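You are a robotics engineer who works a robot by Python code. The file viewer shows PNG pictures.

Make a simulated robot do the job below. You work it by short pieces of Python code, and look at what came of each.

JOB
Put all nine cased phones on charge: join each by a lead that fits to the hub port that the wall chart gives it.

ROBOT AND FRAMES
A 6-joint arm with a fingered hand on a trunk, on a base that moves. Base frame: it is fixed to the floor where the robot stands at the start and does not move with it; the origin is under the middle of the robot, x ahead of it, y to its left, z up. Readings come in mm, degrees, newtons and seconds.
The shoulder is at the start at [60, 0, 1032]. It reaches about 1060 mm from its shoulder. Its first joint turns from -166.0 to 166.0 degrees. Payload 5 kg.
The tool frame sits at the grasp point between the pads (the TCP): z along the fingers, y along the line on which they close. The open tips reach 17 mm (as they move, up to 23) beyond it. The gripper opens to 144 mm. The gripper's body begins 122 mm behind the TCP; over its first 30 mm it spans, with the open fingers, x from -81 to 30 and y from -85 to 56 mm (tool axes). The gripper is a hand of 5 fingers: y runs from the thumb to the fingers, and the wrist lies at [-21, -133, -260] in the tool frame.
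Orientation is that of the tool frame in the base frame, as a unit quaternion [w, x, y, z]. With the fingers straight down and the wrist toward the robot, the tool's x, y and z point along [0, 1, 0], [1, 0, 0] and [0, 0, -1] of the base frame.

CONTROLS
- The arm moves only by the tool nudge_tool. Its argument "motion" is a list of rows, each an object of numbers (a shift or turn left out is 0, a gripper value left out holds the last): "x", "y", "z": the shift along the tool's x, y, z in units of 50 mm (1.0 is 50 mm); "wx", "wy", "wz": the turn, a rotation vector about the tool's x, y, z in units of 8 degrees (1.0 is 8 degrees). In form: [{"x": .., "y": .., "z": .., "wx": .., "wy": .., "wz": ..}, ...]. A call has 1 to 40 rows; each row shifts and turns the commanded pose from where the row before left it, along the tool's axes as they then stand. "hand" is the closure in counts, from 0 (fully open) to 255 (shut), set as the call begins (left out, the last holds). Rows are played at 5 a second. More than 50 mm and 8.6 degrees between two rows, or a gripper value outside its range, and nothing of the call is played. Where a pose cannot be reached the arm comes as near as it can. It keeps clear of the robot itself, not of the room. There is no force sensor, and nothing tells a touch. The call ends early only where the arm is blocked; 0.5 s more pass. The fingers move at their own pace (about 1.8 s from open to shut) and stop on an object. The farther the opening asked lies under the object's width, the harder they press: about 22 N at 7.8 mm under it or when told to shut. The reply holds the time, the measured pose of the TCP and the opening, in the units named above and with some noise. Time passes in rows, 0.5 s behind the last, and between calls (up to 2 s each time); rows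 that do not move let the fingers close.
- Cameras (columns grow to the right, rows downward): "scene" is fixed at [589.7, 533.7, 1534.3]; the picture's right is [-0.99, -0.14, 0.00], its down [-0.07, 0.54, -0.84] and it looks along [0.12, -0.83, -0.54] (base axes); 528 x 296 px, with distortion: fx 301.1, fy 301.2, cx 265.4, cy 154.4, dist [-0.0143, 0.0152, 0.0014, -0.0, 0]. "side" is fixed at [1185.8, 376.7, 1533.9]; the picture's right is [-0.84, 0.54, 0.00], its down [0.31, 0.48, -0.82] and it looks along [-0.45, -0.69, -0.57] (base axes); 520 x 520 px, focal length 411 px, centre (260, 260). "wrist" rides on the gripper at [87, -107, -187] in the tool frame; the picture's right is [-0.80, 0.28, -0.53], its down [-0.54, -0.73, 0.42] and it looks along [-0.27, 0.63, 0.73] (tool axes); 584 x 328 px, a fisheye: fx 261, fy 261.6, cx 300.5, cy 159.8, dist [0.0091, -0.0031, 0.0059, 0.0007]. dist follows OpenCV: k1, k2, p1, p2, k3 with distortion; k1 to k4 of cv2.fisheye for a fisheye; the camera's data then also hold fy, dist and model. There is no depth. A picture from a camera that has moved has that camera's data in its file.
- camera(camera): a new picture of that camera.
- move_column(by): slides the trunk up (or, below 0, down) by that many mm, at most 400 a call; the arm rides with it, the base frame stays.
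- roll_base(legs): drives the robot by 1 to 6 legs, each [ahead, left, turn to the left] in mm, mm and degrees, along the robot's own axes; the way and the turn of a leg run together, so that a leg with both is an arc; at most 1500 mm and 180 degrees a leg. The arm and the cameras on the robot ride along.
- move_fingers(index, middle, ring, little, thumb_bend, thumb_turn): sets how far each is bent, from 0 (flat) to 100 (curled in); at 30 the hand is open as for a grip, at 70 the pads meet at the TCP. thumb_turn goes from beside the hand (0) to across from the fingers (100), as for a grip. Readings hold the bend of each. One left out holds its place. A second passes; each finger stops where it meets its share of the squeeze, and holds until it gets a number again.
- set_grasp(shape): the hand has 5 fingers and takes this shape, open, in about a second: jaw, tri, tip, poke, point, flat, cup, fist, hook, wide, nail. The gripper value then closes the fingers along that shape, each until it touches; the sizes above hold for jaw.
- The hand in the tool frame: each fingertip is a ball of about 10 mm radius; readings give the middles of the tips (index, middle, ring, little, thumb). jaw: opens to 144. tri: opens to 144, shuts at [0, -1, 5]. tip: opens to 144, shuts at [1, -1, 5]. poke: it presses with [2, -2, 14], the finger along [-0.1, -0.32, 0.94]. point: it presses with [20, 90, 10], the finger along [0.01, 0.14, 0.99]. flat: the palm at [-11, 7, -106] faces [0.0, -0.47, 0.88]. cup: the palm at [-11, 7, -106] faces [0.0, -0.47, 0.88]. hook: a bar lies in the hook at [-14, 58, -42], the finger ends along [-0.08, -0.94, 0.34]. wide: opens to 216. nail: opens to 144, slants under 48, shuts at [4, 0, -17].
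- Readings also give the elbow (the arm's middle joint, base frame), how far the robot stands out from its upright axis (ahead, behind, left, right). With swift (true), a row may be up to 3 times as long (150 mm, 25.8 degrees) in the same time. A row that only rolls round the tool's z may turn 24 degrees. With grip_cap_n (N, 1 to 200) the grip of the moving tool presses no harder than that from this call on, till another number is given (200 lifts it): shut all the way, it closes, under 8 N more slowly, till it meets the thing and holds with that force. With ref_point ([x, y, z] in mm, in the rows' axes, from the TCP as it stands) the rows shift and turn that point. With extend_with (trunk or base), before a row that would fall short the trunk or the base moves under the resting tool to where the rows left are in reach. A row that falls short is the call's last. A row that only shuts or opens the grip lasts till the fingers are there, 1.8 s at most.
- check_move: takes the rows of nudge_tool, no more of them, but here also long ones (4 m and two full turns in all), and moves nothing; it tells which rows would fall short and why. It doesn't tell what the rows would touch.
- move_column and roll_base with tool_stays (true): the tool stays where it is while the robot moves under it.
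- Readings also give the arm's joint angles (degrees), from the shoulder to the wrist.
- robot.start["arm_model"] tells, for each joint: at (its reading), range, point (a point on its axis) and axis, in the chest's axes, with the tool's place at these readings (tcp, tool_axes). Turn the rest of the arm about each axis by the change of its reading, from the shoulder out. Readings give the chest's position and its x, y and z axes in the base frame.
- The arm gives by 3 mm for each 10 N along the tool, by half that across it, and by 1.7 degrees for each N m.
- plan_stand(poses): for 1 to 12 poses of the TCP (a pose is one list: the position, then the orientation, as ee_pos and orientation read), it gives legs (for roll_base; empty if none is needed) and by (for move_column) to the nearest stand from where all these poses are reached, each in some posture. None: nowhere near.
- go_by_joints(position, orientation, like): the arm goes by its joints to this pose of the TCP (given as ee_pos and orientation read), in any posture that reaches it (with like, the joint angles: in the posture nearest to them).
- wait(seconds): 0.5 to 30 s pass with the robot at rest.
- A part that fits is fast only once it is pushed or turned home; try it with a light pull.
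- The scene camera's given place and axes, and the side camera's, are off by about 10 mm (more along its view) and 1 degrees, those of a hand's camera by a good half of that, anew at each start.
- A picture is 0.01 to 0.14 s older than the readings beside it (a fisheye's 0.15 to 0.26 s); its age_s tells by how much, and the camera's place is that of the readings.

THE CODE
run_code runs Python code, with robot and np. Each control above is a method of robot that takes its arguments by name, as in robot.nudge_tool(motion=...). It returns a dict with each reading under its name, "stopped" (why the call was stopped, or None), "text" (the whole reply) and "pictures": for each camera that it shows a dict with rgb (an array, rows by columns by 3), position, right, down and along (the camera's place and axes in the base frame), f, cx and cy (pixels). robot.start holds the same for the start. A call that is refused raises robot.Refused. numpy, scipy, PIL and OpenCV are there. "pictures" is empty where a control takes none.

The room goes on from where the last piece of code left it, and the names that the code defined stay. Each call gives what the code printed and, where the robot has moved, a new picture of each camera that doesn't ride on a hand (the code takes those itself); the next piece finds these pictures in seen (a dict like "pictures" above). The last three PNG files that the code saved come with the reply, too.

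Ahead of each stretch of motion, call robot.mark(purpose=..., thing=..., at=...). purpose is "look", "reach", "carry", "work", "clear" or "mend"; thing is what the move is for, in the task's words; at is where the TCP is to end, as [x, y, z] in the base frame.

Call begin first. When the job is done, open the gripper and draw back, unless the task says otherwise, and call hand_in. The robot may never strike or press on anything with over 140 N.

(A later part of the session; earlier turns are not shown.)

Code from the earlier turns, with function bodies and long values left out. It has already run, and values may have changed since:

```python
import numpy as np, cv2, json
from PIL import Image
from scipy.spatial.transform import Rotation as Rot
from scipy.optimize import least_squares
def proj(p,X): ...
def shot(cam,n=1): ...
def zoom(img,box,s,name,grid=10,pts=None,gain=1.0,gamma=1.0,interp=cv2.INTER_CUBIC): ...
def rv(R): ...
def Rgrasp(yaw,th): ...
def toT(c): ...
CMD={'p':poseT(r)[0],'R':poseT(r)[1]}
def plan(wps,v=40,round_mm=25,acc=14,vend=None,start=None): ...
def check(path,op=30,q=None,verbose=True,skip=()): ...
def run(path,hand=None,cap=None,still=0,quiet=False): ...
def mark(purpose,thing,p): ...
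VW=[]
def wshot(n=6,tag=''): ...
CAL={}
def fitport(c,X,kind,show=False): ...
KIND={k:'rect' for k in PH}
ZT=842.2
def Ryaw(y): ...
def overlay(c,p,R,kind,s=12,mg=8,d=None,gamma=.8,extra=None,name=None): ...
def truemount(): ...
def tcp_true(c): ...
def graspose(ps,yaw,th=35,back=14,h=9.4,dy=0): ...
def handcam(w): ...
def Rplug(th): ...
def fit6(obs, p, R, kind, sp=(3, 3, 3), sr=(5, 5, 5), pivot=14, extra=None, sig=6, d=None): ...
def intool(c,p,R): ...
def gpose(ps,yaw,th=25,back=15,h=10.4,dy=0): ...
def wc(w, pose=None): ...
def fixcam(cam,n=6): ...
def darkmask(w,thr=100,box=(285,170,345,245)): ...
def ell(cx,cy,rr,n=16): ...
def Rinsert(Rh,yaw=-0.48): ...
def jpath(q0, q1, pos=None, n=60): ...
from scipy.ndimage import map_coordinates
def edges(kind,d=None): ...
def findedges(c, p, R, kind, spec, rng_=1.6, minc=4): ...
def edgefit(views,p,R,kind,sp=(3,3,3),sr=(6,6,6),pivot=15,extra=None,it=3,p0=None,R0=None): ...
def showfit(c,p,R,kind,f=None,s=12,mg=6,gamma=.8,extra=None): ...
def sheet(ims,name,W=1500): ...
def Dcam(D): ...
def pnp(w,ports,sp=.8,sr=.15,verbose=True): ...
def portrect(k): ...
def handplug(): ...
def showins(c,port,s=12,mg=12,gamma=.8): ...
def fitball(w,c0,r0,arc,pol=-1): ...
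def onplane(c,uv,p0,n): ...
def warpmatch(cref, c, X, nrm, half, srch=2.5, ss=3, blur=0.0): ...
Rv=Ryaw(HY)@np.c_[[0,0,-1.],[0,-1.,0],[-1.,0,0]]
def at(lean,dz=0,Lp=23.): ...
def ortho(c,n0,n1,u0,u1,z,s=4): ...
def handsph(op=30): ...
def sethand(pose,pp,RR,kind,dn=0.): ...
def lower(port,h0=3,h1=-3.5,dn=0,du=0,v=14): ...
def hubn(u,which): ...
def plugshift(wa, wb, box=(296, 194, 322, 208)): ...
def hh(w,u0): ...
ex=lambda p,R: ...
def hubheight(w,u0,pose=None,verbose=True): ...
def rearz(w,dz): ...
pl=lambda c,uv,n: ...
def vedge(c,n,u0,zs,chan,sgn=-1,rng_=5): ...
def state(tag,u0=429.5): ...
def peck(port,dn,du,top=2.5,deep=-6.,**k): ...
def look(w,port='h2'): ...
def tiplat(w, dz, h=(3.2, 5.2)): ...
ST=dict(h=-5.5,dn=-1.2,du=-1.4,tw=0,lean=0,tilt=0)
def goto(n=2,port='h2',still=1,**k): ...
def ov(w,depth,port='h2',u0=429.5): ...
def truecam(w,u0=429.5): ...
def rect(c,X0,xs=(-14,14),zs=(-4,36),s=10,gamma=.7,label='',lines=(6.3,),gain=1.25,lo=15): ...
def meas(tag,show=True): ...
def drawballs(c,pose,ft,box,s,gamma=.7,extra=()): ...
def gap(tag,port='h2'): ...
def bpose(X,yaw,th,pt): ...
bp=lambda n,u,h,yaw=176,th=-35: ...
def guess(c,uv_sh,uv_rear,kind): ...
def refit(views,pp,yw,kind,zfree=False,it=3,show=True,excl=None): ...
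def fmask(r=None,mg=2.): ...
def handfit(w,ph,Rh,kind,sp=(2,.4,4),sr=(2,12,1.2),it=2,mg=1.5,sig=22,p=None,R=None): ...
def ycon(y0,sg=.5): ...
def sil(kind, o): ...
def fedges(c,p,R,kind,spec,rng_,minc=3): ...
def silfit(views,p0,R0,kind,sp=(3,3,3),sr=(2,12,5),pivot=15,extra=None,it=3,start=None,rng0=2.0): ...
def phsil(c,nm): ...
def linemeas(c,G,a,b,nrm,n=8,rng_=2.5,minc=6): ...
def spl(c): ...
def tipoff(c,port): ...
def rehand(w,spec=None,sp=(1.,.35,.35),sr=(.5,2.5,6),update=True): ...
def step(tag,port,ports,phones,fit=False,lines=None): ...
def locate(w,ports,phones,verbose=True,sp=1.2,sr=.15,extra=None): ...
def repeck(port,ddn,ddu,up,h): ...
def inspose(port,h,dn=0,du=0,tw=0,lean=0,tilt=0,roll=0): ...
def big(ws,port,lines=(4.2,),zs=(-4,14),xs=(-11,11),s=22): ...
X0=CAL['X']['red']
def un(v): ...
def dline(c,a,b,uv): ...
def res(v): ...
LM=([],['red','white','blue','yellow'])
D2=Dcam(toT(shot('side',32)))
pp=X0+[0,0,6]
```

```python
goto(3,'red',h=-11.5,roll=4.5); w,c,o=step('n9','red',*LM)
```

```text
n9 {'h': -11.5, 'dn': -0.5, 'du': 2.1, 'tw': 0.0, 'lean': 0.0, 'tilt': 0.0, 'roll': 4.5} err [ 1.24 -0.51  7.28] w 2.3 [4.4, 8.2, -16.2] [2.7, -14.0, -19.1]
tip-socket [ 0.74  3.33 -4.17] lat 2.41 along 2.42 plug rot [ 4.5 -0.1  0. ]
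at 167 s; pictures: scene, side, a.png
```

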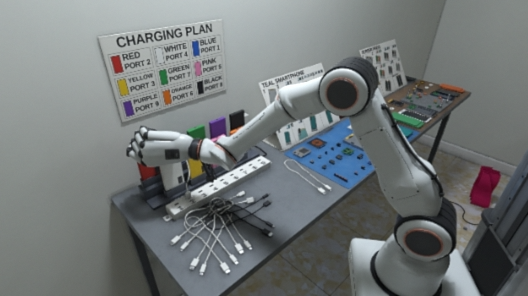

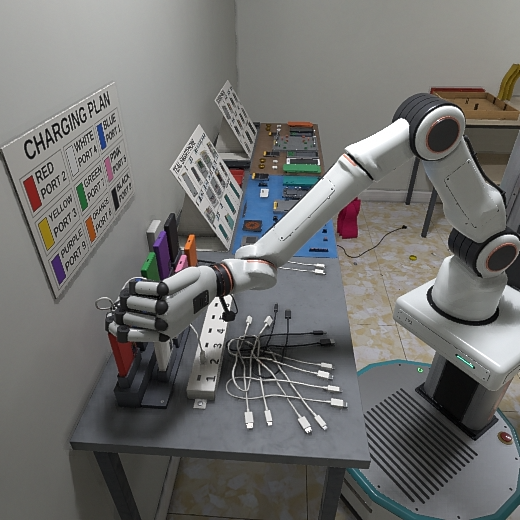

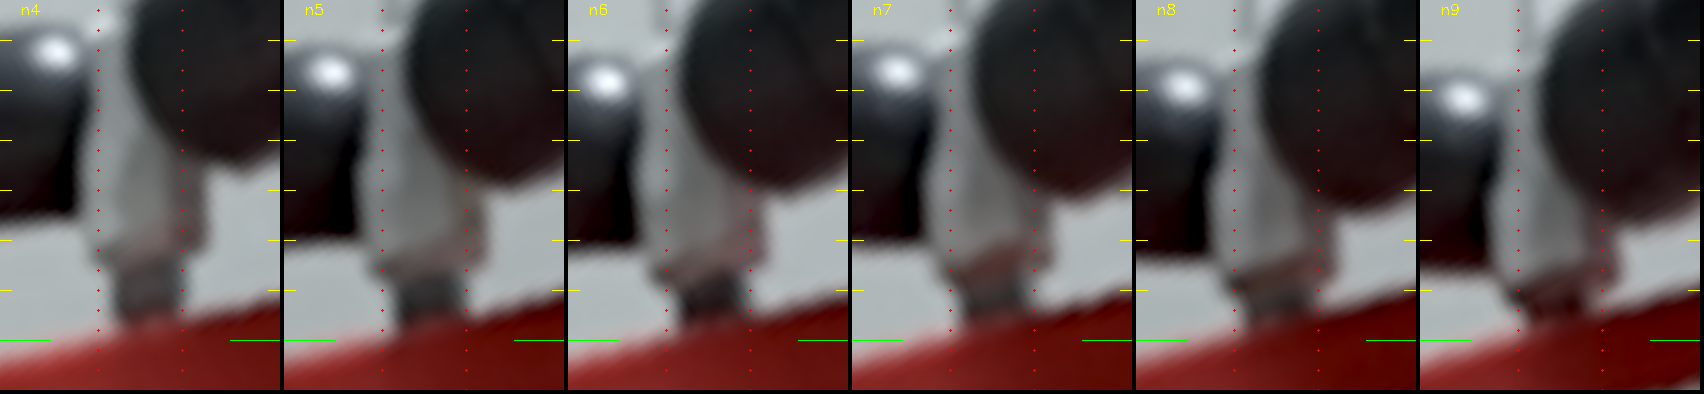

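```python
goto(2,'red',tw=-7,du=ST['du']-.6); w,c,o=step('n10','red',*LM)
```

```text
n10 {'h': -11.5, 'dn': -0.5, 'du': 1.5, 'tw': -7.0, 'lean': 0.0, 'tilt': 0.0, 'roll': 4.5} err [0.49 0.09 5.73] w 1.9 [4.4, 8.2, -16.2] [2.1, -13.8, -18.1]
tip-socket [-0.04  3.26 -5.71] lat 2.96 along 1.36 plug rot [ 4.3  0.3 -6.9]
at 167 s; pictures: scene, side, a.png
```

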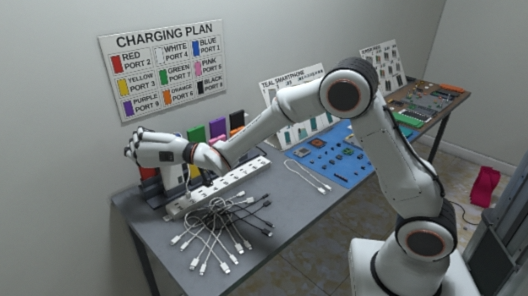

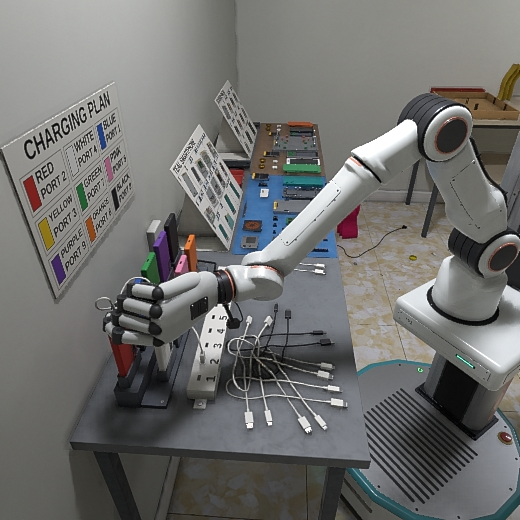

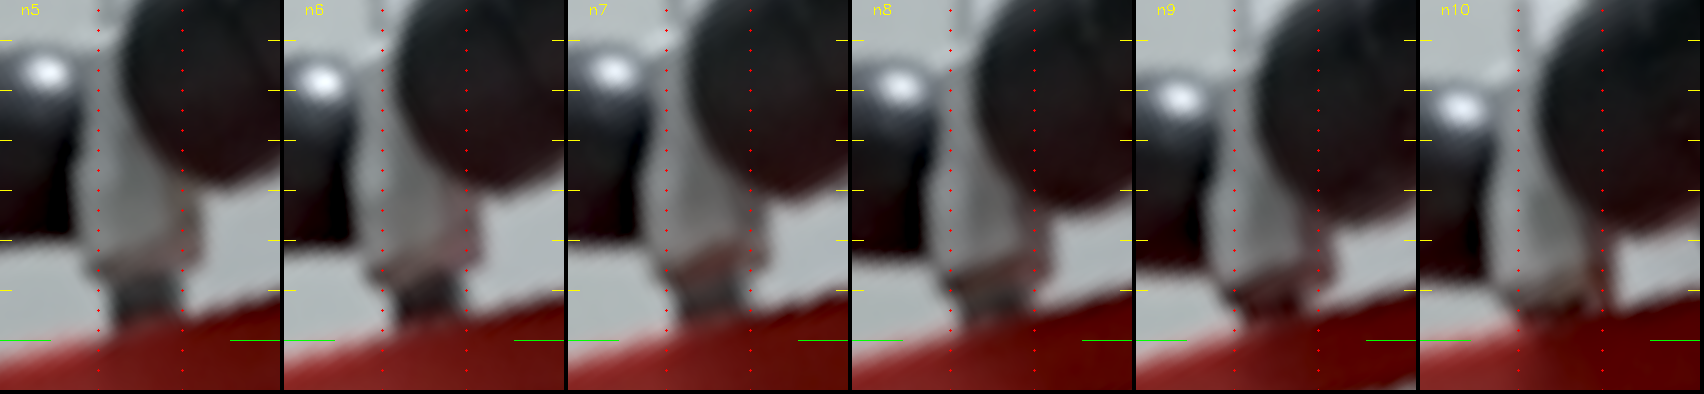

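```python
goto(2,'red',tw=-13,du=ST['du']-.6); w,c,o=step('n11','red',*LM)
```

```text
n11 {'h': -11.5, 'dn': -0.5, 'du': 0.9, 'tw': -13.0, 'lean': 0.0, 'tilt': 0.0, 'roll': 4.5} err [1.2  0.34 4.6 ] w 2.2 [4.4, 8.2, -16.2] [3.5, -15.1, -19.0]
tip-socket [ 0.67  2.93 -6.84] lat 2.54 along 1.61 plug rot [  4.4   0.5 -12.9]
at 168 s; pictures: scene, side, a.png
```

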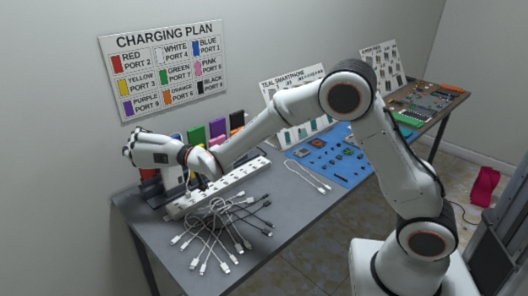

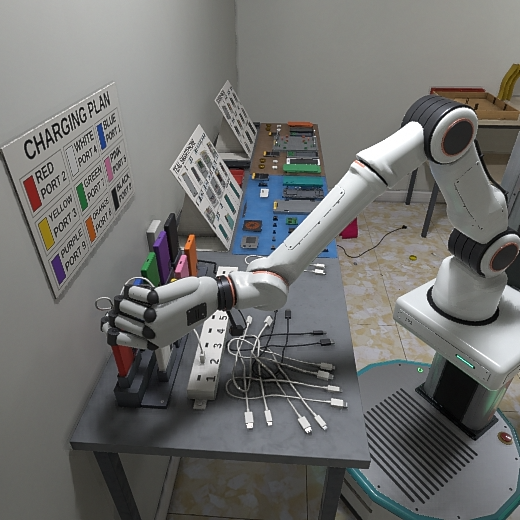

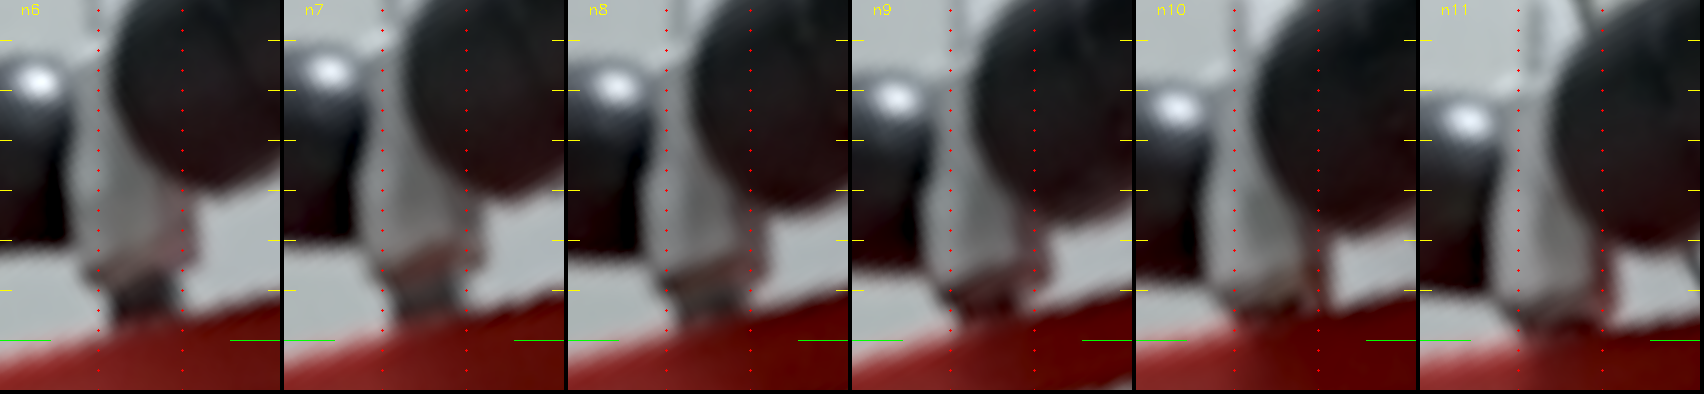

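```python
goto(4,'red',tw=0,h=-14.0,dn=ST['dn']-.3,du=ST['du']+.3); w,c,o=step('n12','red',*LM)
```

```text
n12 {'h': -14.0, 'dn': -0.8, 'du': 1.2, 'tw': 0.0, 'lean': 0.0, 'tilt': 0.0, 'roll': 4.5} err [ 1.69 -0.48  5.69] w 2.9 [4.8, 10.6, -15.5] [3.2, -13.7, -19.0]
tip-socket [ 0.94  2.55 -8.28] lat 1.64 along 2.17 plug rot [ 4.6 -0.2 -0. ]
at 169 s; pictures: scene, side, a.png
```

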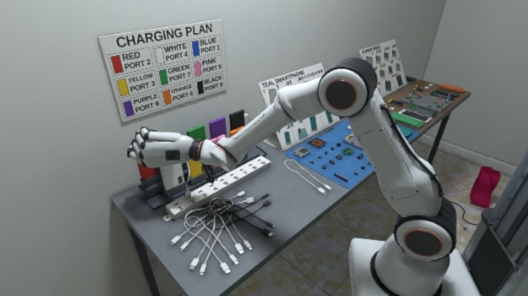

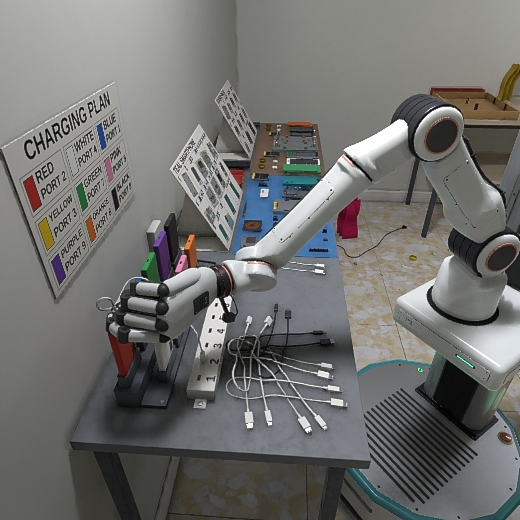

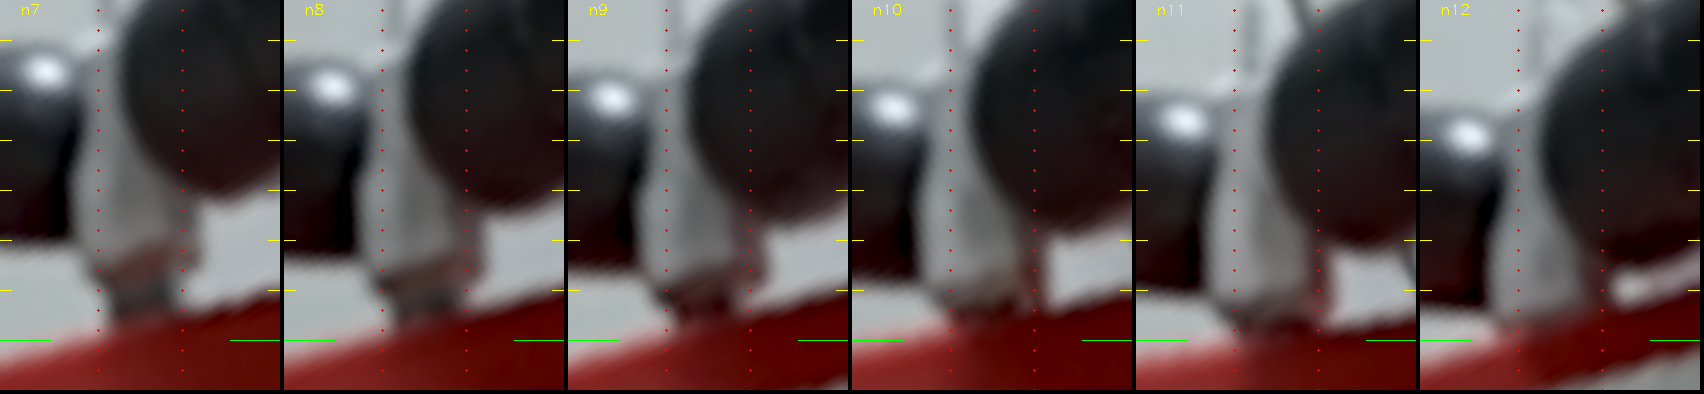

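```python
goto(3,'red',tw=5,h=-16.0); w,c,o=step('n13','red',*LM)
```

```text
n13 {'h': -16.0, 'dn': -0.8, 'du': 1.2, 'tw': 5.0, 'lean': 0.0, 'tilt': 0.0, 'roll': 4.5} err [1.96 0.55 0.99] w 2.8 [4.4, 10.3, -14.9] [3.2, -13.7, -19.0]
tip-socket [  1.1    3.6  -14.93] lat 2.19 along 3.06 plug rot [ 4.6 -0.1  4.9]
at 170 s; pictures: scene, side, a.png
```

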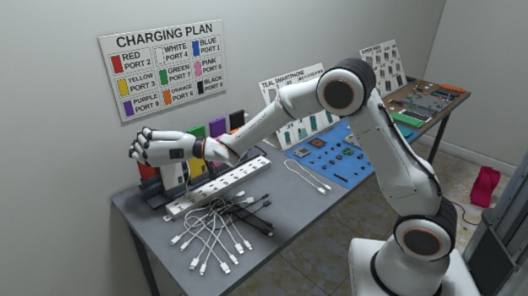

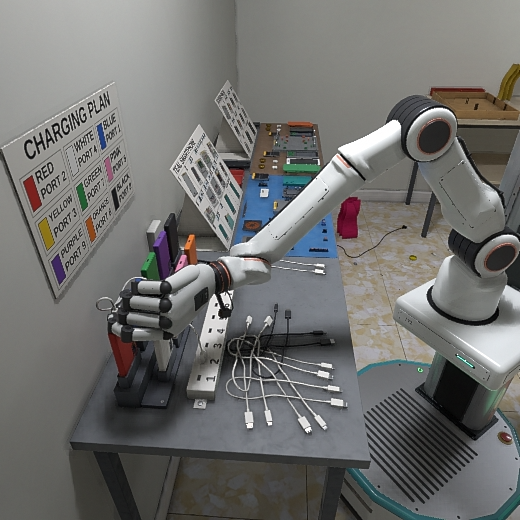

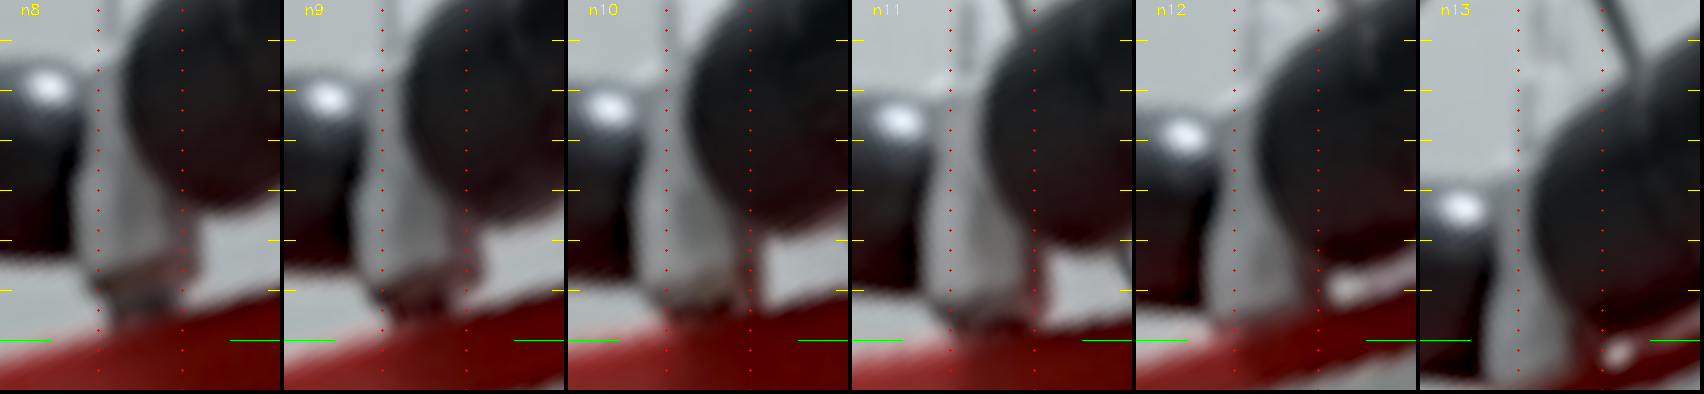

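```python
def hubedges(c,u0,span=((22,60),(-60,-22))):
    E={}
    for i,(a,b) in enumerate(span):
        us=np.clip([u0+a,u0+b],88,498)
        if abs(us[0]-us[1])<10: continue
        if c['position'][2]>880: E['hubT%d'%i]=(np.array([hubn(us[0],'rear'),us[0],872.]),np.array([hubn(us[1],'rear'),us[1],872.]),np.array([0,0,1.]))
    return E
def locate(w,ports,phones,verbose=True,sp=1.2,sr=.15,extra=None,zr=(-2.5,11)):
    p0,R0=w['cmd']; pm,Rm=wc(w)['pose']; pc=(p0+3*pm)/4; Rc=Rot.from_matrix([R0,Rm]).mean().as_matrix()
    un=lambda v:(pc+v[:3],Rot.from_rotvec(np.radians(v[3:])).as_matrix()@Rc); v=np.zeros(6); c=wc(w,un(v)); G=spl(c); ob={}
    def lines(c):
        E={}
        for nm in phones:
            for k,(a,b,m) in phsil(c,nm).items(): E[nm+k]=(a-[0,0,.9*(k=='T')],b-[0,0,.9*(k=='T')],m)
        if extra: E.update(extra(c))
        return E
    T=[np.linspace(a,b,10) for k,(a,b,m) in lines(c).items() if m[2]>.5]
    if T:
        T=np.array(T); dzs=np.arange(*zr,.25); sc=[]
        for dz in dzs:
            u1=proj(c,T.reshape(-1,3)-[0,0,dz+.6]); u2=proj(c,T.reshape(-1,3)-[0,0,dz-.6]); ok=(u1[:,0]>3)&(u1[:,0]<580)&(u1[:,1]>3)&(u1[:,1]<324)
            g=np.sqrt(sum((map_coordinates(x,u1.T[::-1],order=1)-map_coordinates(x,u2.T[::-1],order=1))**2 for x in np.moveaxis(c['avg'],2,0))/3)*ok
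            sc.append(np.sqrt(np.median(g.reshape(len(T),-1),1)).sum()*np.exp(-.5*((dz-2)/14)**2))
        pc=pc+[0,0,dzs[np.argmax(sc)]]; c=wc(w,un(v))
    for rep in range(3):
        if rep>0:
            for k in ports:
                if rep==1 or k not in ob:
                    f=fitport(c,CAL['X'][k],KIND[k])
                    if f is not None: ob[k]=f
        L={}
        for k,(a,b,m) in lines(c).items():
            o=linemeas(c,G,a,b,m,rng_=(3.5,2.2,1.5)[rep])
            if len(o)>=4:
                md=np.median([x[3] for x in o]); o=[x for x in o if abs(x[3]-md)<.35]
                if len(o)>=4: L[k]=o
        X=np.array([CAL['X'][k] for k in ob]).reshape(-1,3); uv=np.array([ob[k]['uv'] for k in ob]).reshape(-1,2); sg=np.array([.1 if k[0]=='h' else .25 for k in ob]).reshape(-1,1)
        rob=lambda r:np.sign(r)*np.sqrt(np.log1p(r*r/4)*4)
        def lres(c): return np.array([np.mean(((proj(c,np.array([x[0] for x in o]))-np.array([x[1] for x in o]))*np.array([x[2] for x in o])).sum(1)) for o in L.values()])
        def res(v,k=1):
            c=wc(w,un(v)); return np.r_[rob(((proj(c,X)-uv)/sg/k).ravel()) if len(X) else [],rob(lres(c)/.25/k),v[:3]/sp,v[3:]/sr]
        for k in((5,2) if rep==0 else (3,1)): so=least_squares(res,v+1e-3,args=(k,)); v=so.x
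        c=wc(w,un(v))
    c['err']=c['pose'][0]-p0; c['n']=len(L)+2*len(ob); c['sd']=np.sqrt(np.diag(np.linalg.inv(so.jac.T@so.jac)))[:3]
    if verbose: print('loc-cmd',c['err'],np.degrees(rv(c['pose'][1]@R0.T)),'read-cmd',pm-p0,'sd',c['sd'],{k:e.round(1).tolist() for k,e in zip(ob,(proj(c,X)-uv) if len(X) else [])},{k:round(float(e),1) for k,e in zip(L,lres(c))})
    return c
w=wshot(24,'n13b'); ims=[]
for v in [v for v in VW if v['tag'] in('n11','n12','n13b')]:
    c=locate(v,*LM); ims.append(rect(c,X0,zs=(-5,34),s=16,lines=(4.2,),gain=1.4,label=v['tag']))
sheet(ims,'a.png',1900)
```

```text
loc-cmd [ 3.98 -0.42  5.69] [-0.06 -0.06  0.03] read-cmd [2.82 0.45 4.27] sd [0.35 0.27 0.27] {} {'whiteL': -0.1, 'whiteR': -0.1, 'whiteT': -0.0, 'yellowL': -0.0}
loc-cmd [ 1.7  -0.48  5.72] [ 0.12 -0.16 -0.04] read-cmd [ 2.03 -0.3   4.25] sd [0.28 0.3  0.22] {} {'redT': 0.3, 'whiteL': -0.1, 'whiteR': -0.3, 'whiteT': -0.2, 'blueT': 0.0, 'yellowL': -0.1}
loc-cmd [1.77 0.46 7.42] [ 0.02  0.04 -0.17] read-cmd [ 2.71 -0.35  3.93] sd [0.27 0.33 0.22] {} {'redT': -0.1, 'whiteL': -0.1, 'whiteR': -0.2, 'whiteT': -0.0, 'blueT': 0.1, 'yellowL': -0.1}
at 170 s; pictures: a.png
```

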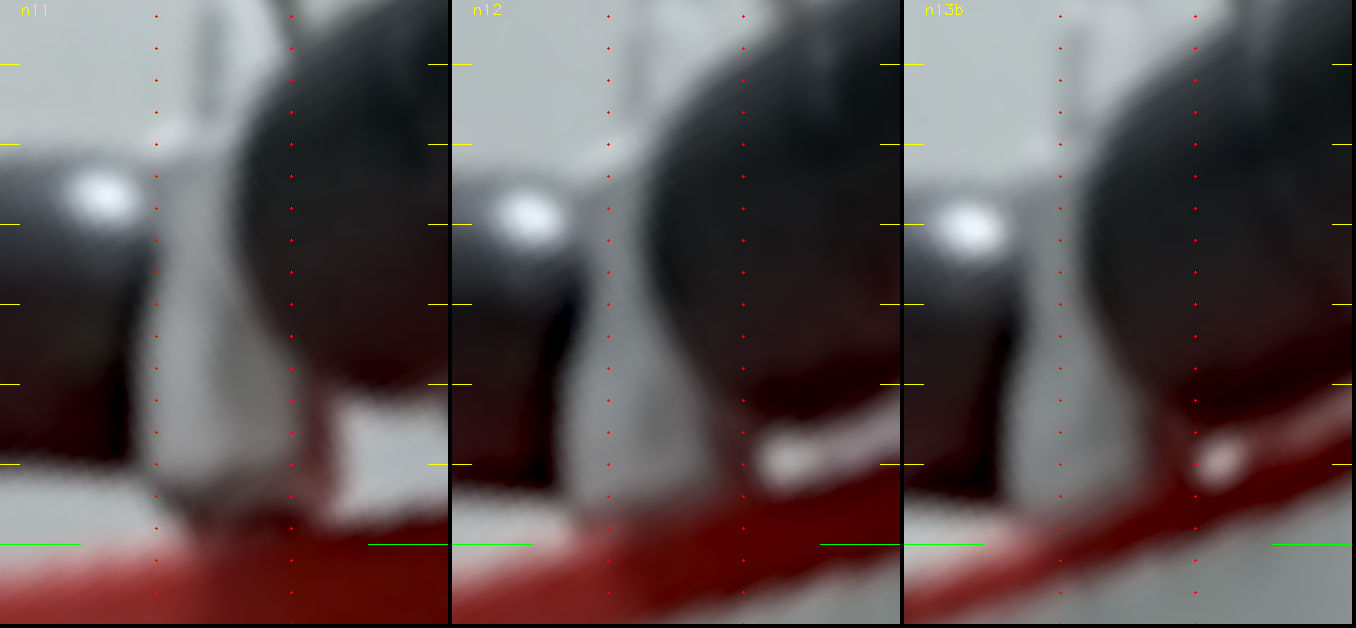

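```python
mark('work','light pull on the red phone\'s plug',inspose('red',-6.5)[0])
goto(3,'red',still=0,tw=0,roll=0,h=-6.2,dn=-1.0,du=1.8); w,c,o=step('pull','red',*LM)
```

```text
pull {'h': -6.2, 'dn': -1.0, 'du': 1.8, 'tw': 0.0, 'lean': 0.0, 'tilt': 0.0, 'roll': 0.0} err [ 1.37 -1.51 -0.93] w 1.9 [4.4, 10.3, -14.9] [5.8, -14.4, -17.9]
tip-socket [ 0.39  0.36 -7.15] lat 0.08 along 0.53 plug rot [ 0.1 -0.  -0.1]
at 172 s; pictures: scene, side, a.png
```

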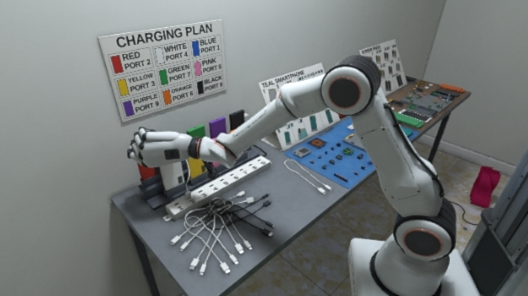

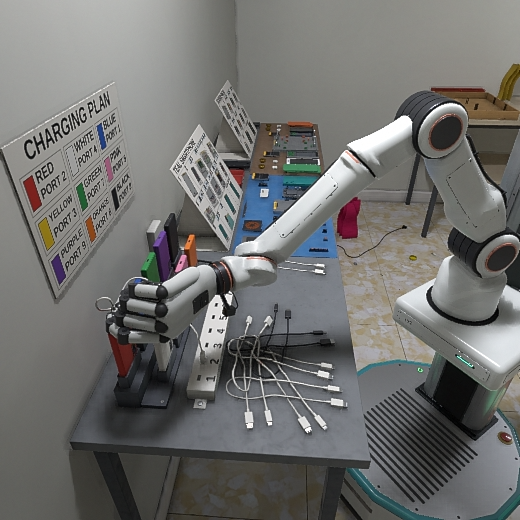

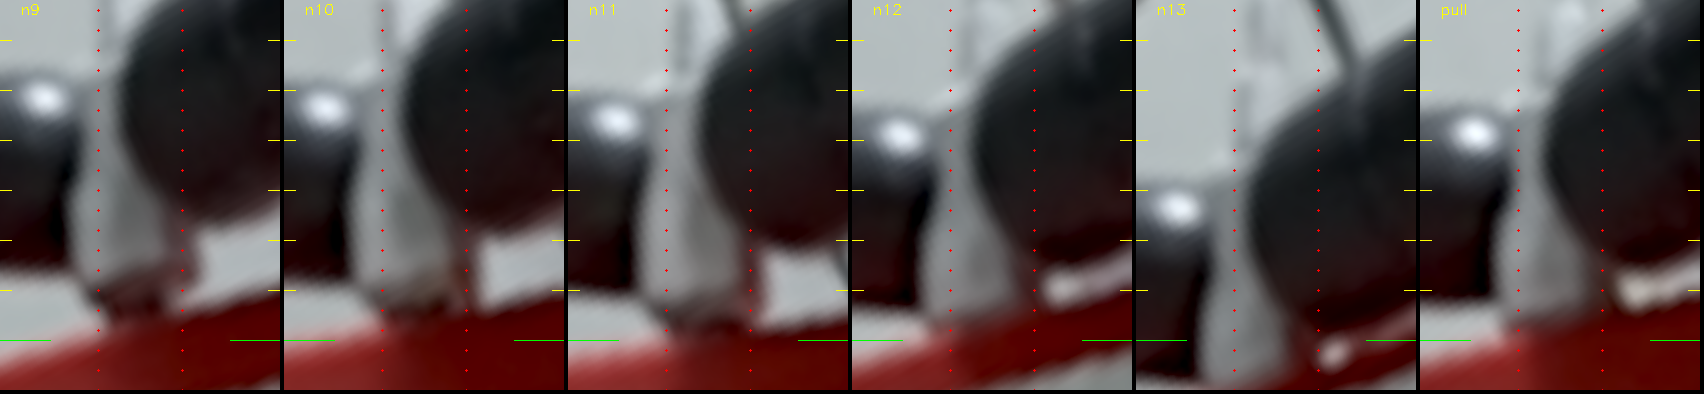

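```python
p0,R0=CMD['p'].copy(),CMD['R'].copy()
path=[(p0,R0)]*2+plan([(p0+[-28,0,7],R0),(p0+[-52,-4,22],Rgrasp(183,-66))],v=40,acc=14,round_mm=8); check(path,28)
mark('clear','plug in the red phone',path[-1][0]); run(path,hand=208,quiet=True)
w=wshot(16,'reddone'); c=locate(w,['h1'],['red','white','blue','yellow']); D2=Dcam(toT(shot('side',24))); S2=fixcam('scene',24)
sheet([rect(c,X0,zs=(-8,36),s=12,lines=(5.8,),gain=1.4),zoom(D2['avg'],(85,270,215,400),5,None,gamma=.8)],'a.png',1900)
Image.fromarray(cv2.resize(w['rgb'],None,fx=2.4,fy=2.4,interpolation=cv2.INTER_CUBIC)).save('w2.png')
zoom(D2['avg'],(215,295,355,440),8,'z1.png',gamma=.8)
```

```text
rows 9 ikerr 0.0 qend [ 21.  16. 102. -66. -30.  -4.] qmin [ 19.  16. 102. -66. -58. -55.] qmax [ 21.  30. 109. -13. -30.  -4.] dq [ 1.  3.  3. 14.  9. 14.]
  clear {'hub': (56.8, 77, 0), 'front': (27.2, 18, 0), 'back': (-4.5, 14, 0)}
loc-cmd [ 1.6  -0.84  1.11] [ 0.22 -0.02  0.07] read-cmd [ 2.93 -1.23 -0.66] sd [0.3  0.18 0.15] {'h1': [-0.0, -0.0]} {'redL': 0.1, 'redR': 0.1, 'redT': 0.1, 'whiteL': -0.6, 'whiteR': -0.2, 'whiteT': 0.2, 'blueL': 0.1, 'blueR': -0.3, 'blueT': -0.0, 'yellowL': -0.3, 'yellowT': -0.2}
at 176 s; pictures: scene, side, a.png, w2.png, z1.png
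```

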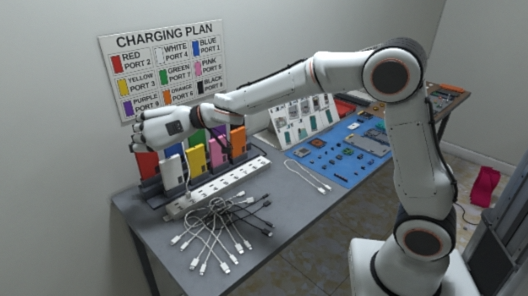

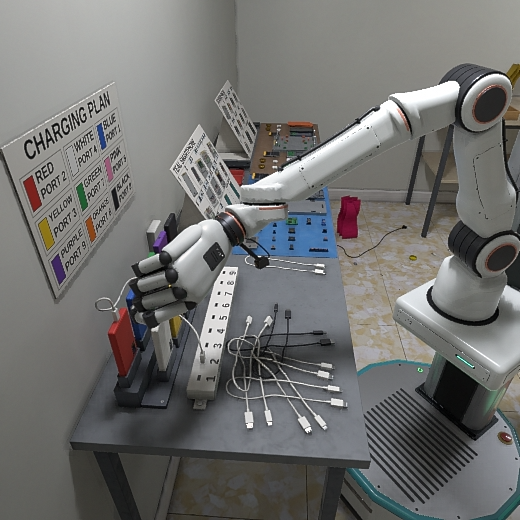

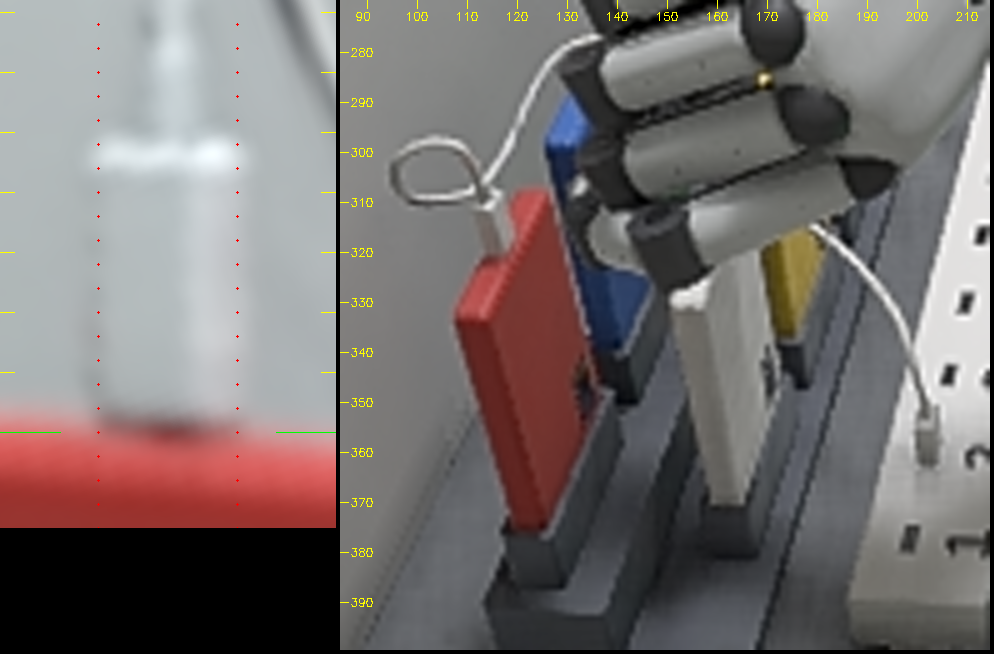

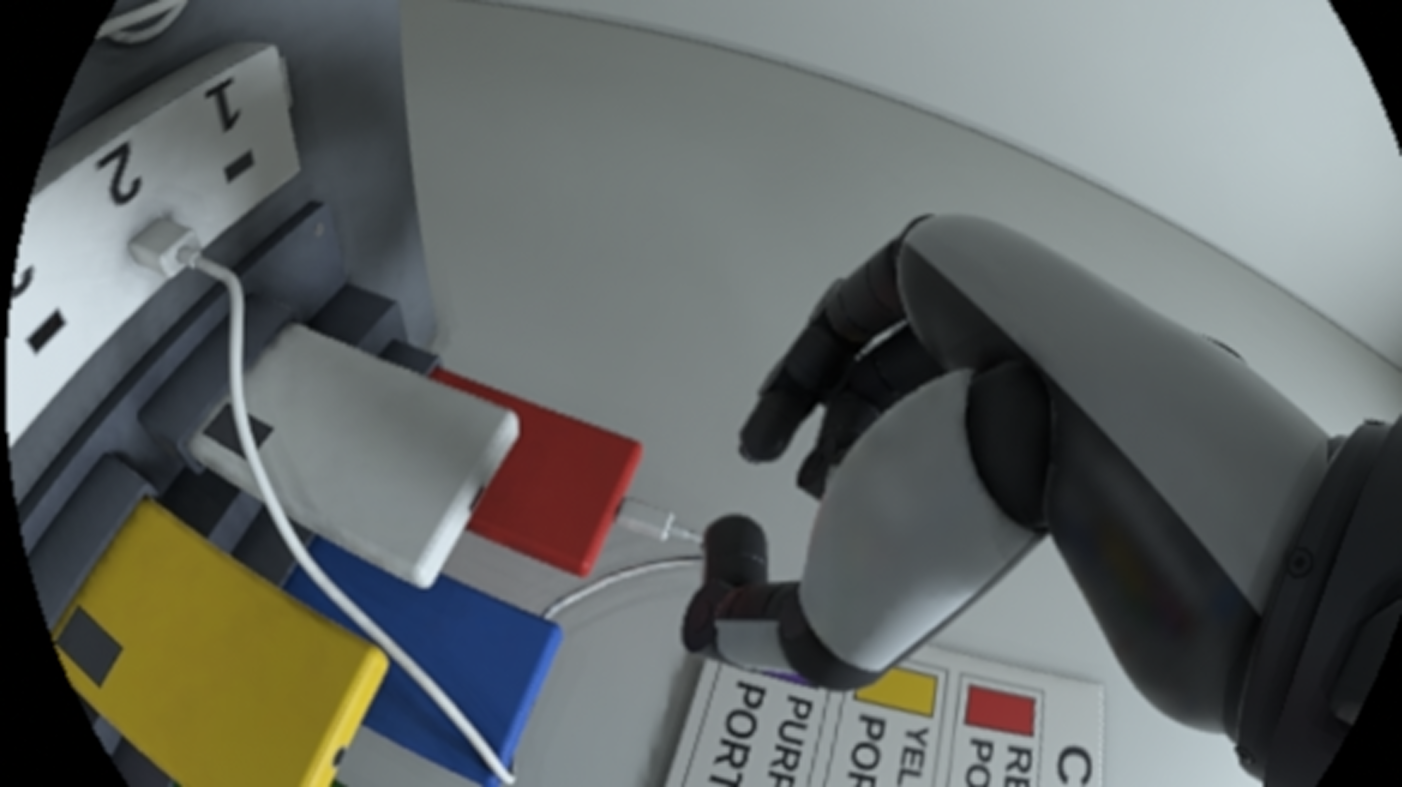

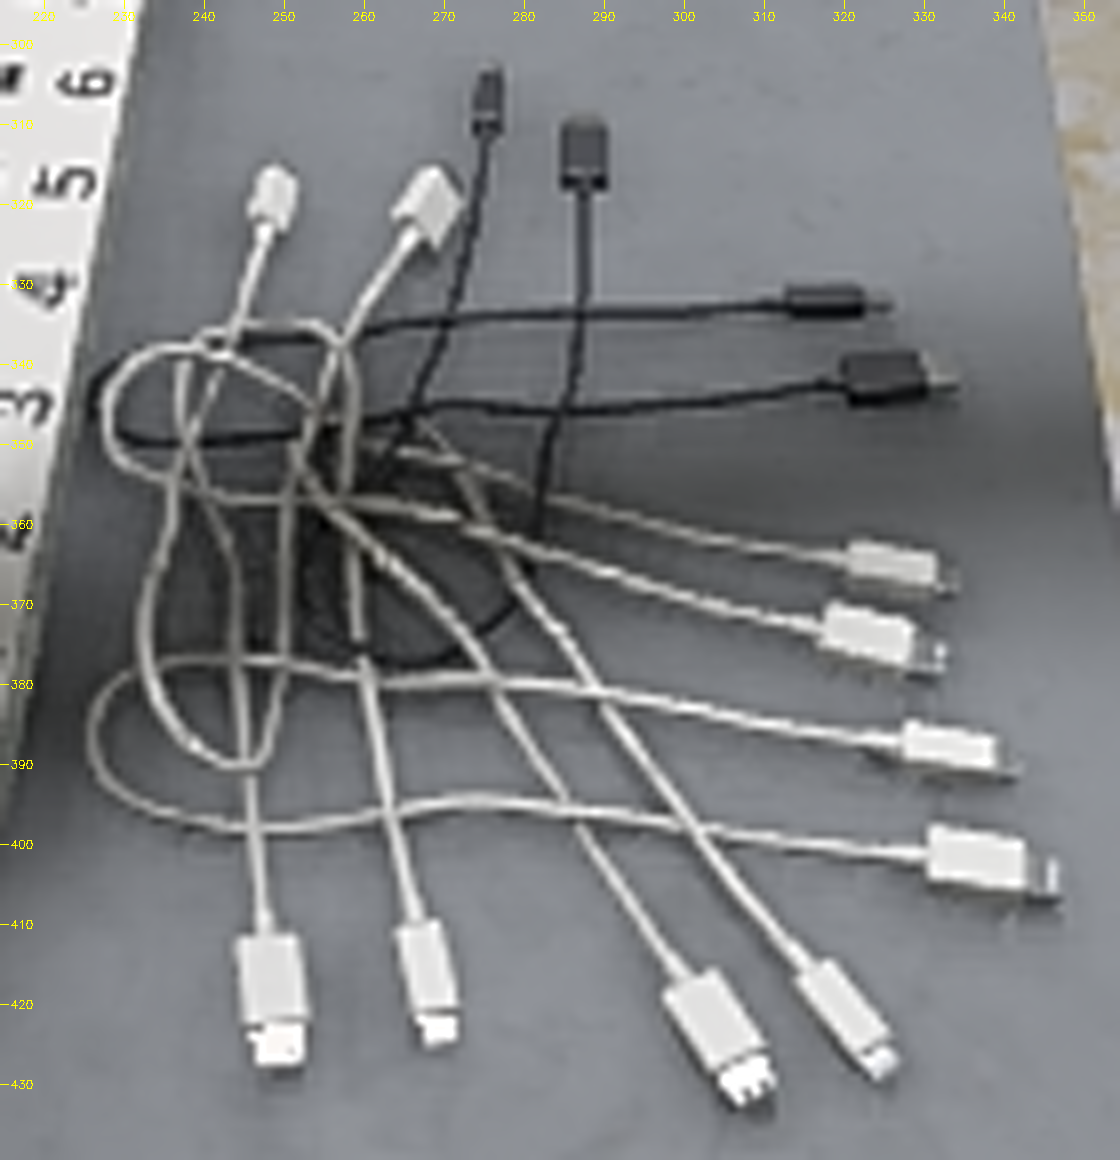

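```python
ims=[]
for i in(0,1,14):
    cc=wc(VW[i]); print(i,cc['position'].round(0))
    im,nn,uu=ortho(cc,570,840,200,580,ZT+8,3.2); ims.append((255*(im/255)**.75).astype(np.uint8))
Image.fromarray(ims[0]).save('a.png'); Image.fromarray(ims[1]).save('b.png'); Image.fromarray(ims[2]).save('c.png')
```

```text
0 [ 927.  408. 1187.]
1 [ 995.  405. 1119.]
14 [ 584.  360. 1035.]
at 176 s; pictures: a.png, b.png, c.png
```

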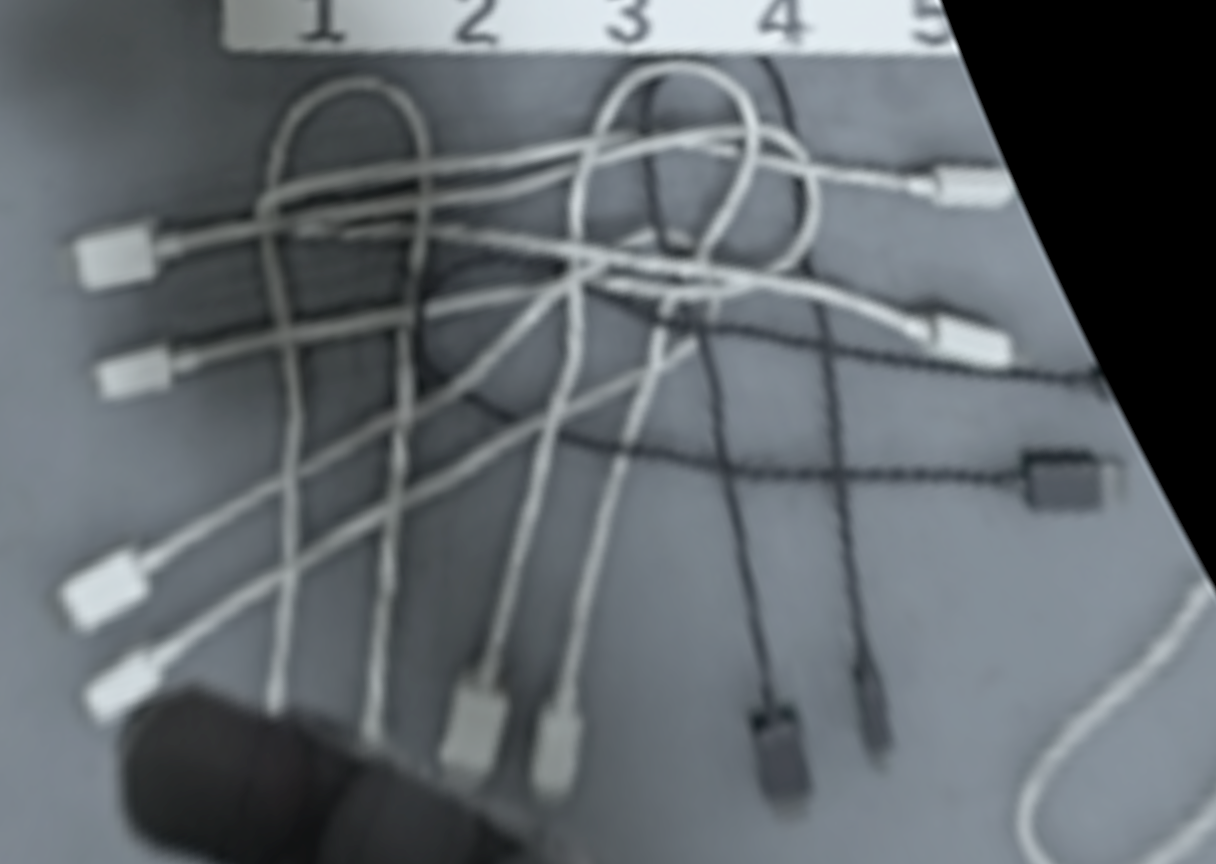

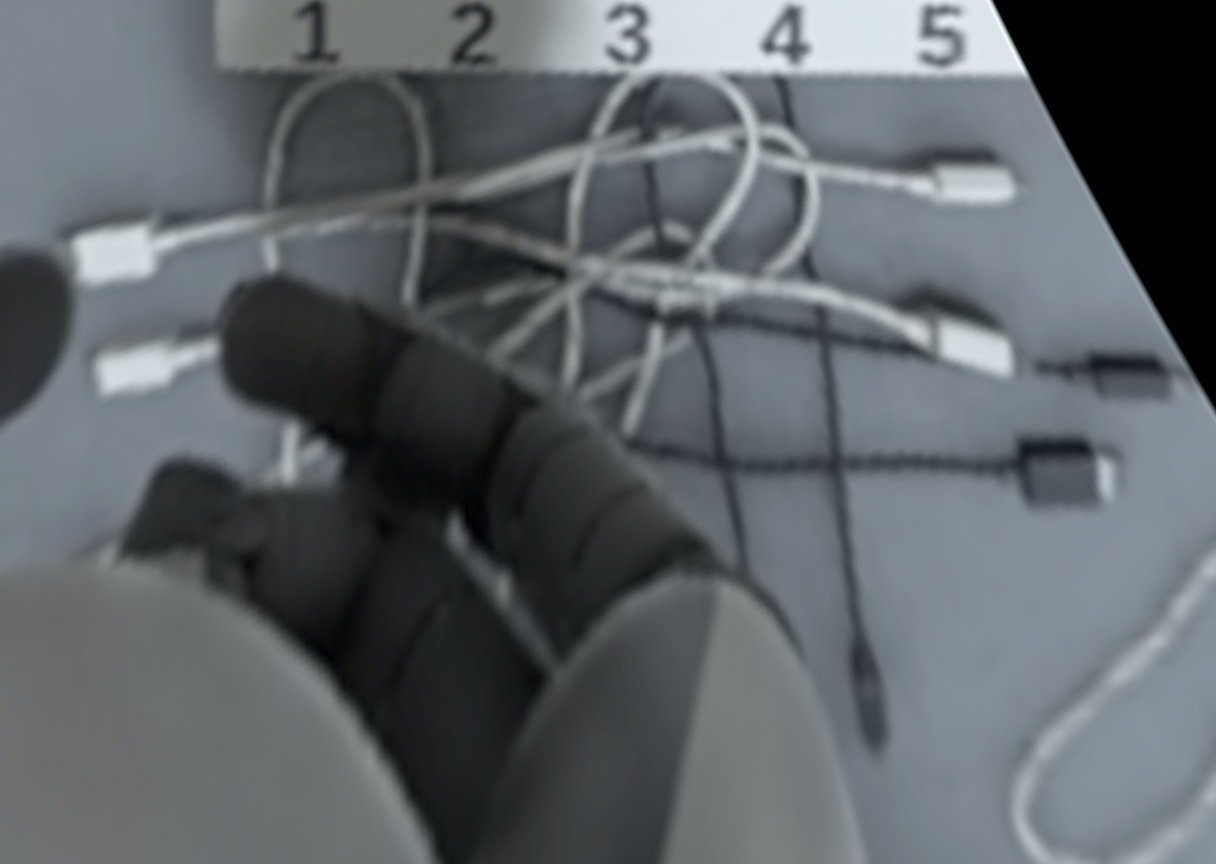

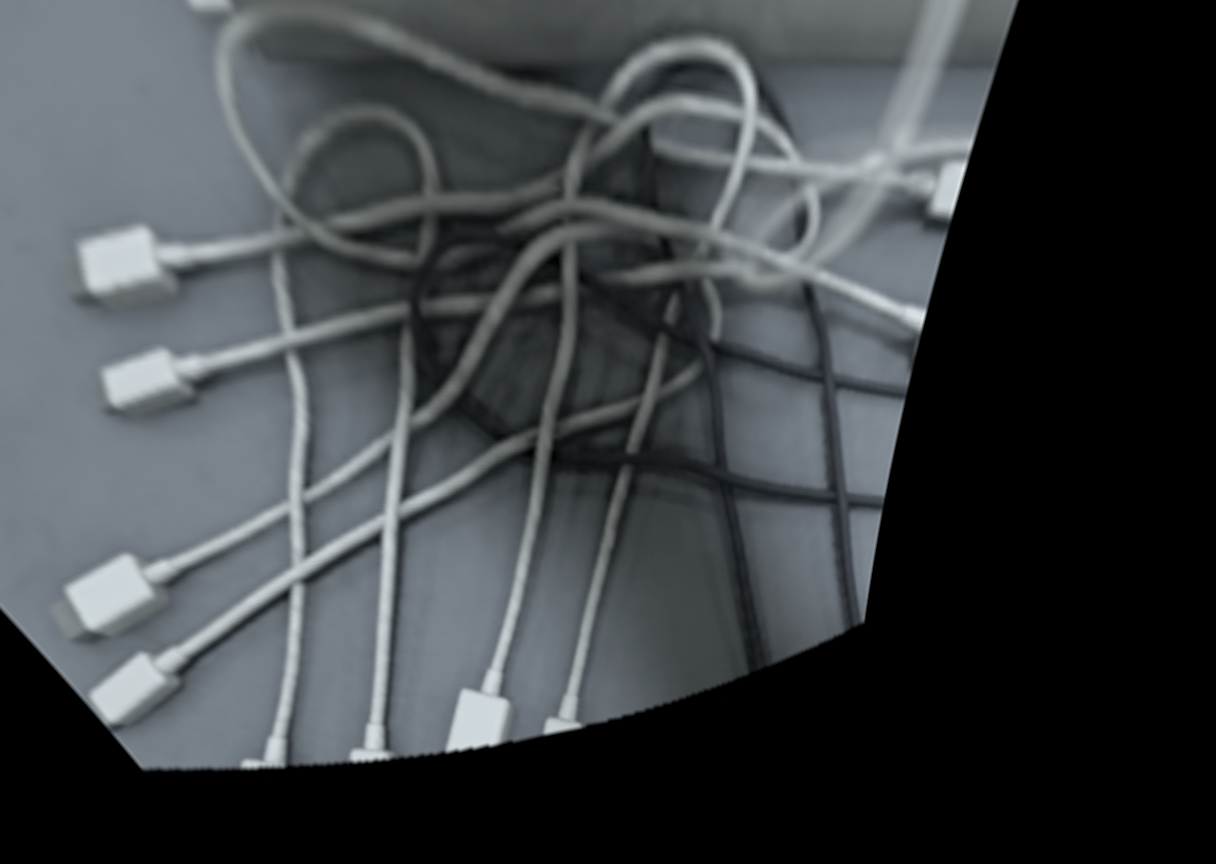

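```python
def enh(v,box,s,g=.6,lo=20,hi=210):
    a=v['avg'][box[1]:box[3],box[0]:box[2]]; a=a+.9*(a-cv2.GaussianBlur(a,(0,0),1.2)); a=255*np.clip((a-lo)/(hi-lo),0,1)**g
    return np.clip(cv2.resize(a,None,fx=s,fy=s,interpolation=cv2.INTER_CUBIC),0,255).astype(np.uint8)
TG={v['tag']:v for v in VW}
for t in('A2meas','h2hover','left h2'): print(t,wc(TG[t])['position'].round(0))
Image.fromarray(enh(TG['A2meas'],(20,20,230,328),4.6)).save('a.png')
Image.fromarray(enh(TG['left h2'],(0,0,260,300),4.8)).save('b.png')
Image.fromarray(enh(TG['h2hover'],(0,0,270,328),4.4)).save('c.png')
```

```text
A2meas [ 584.  360. 1035.]
h2hover [663. 306. 893.]
left h2 [615. 305. 981.]
at 176 s; pictures: a.png, b.png, c.png
```

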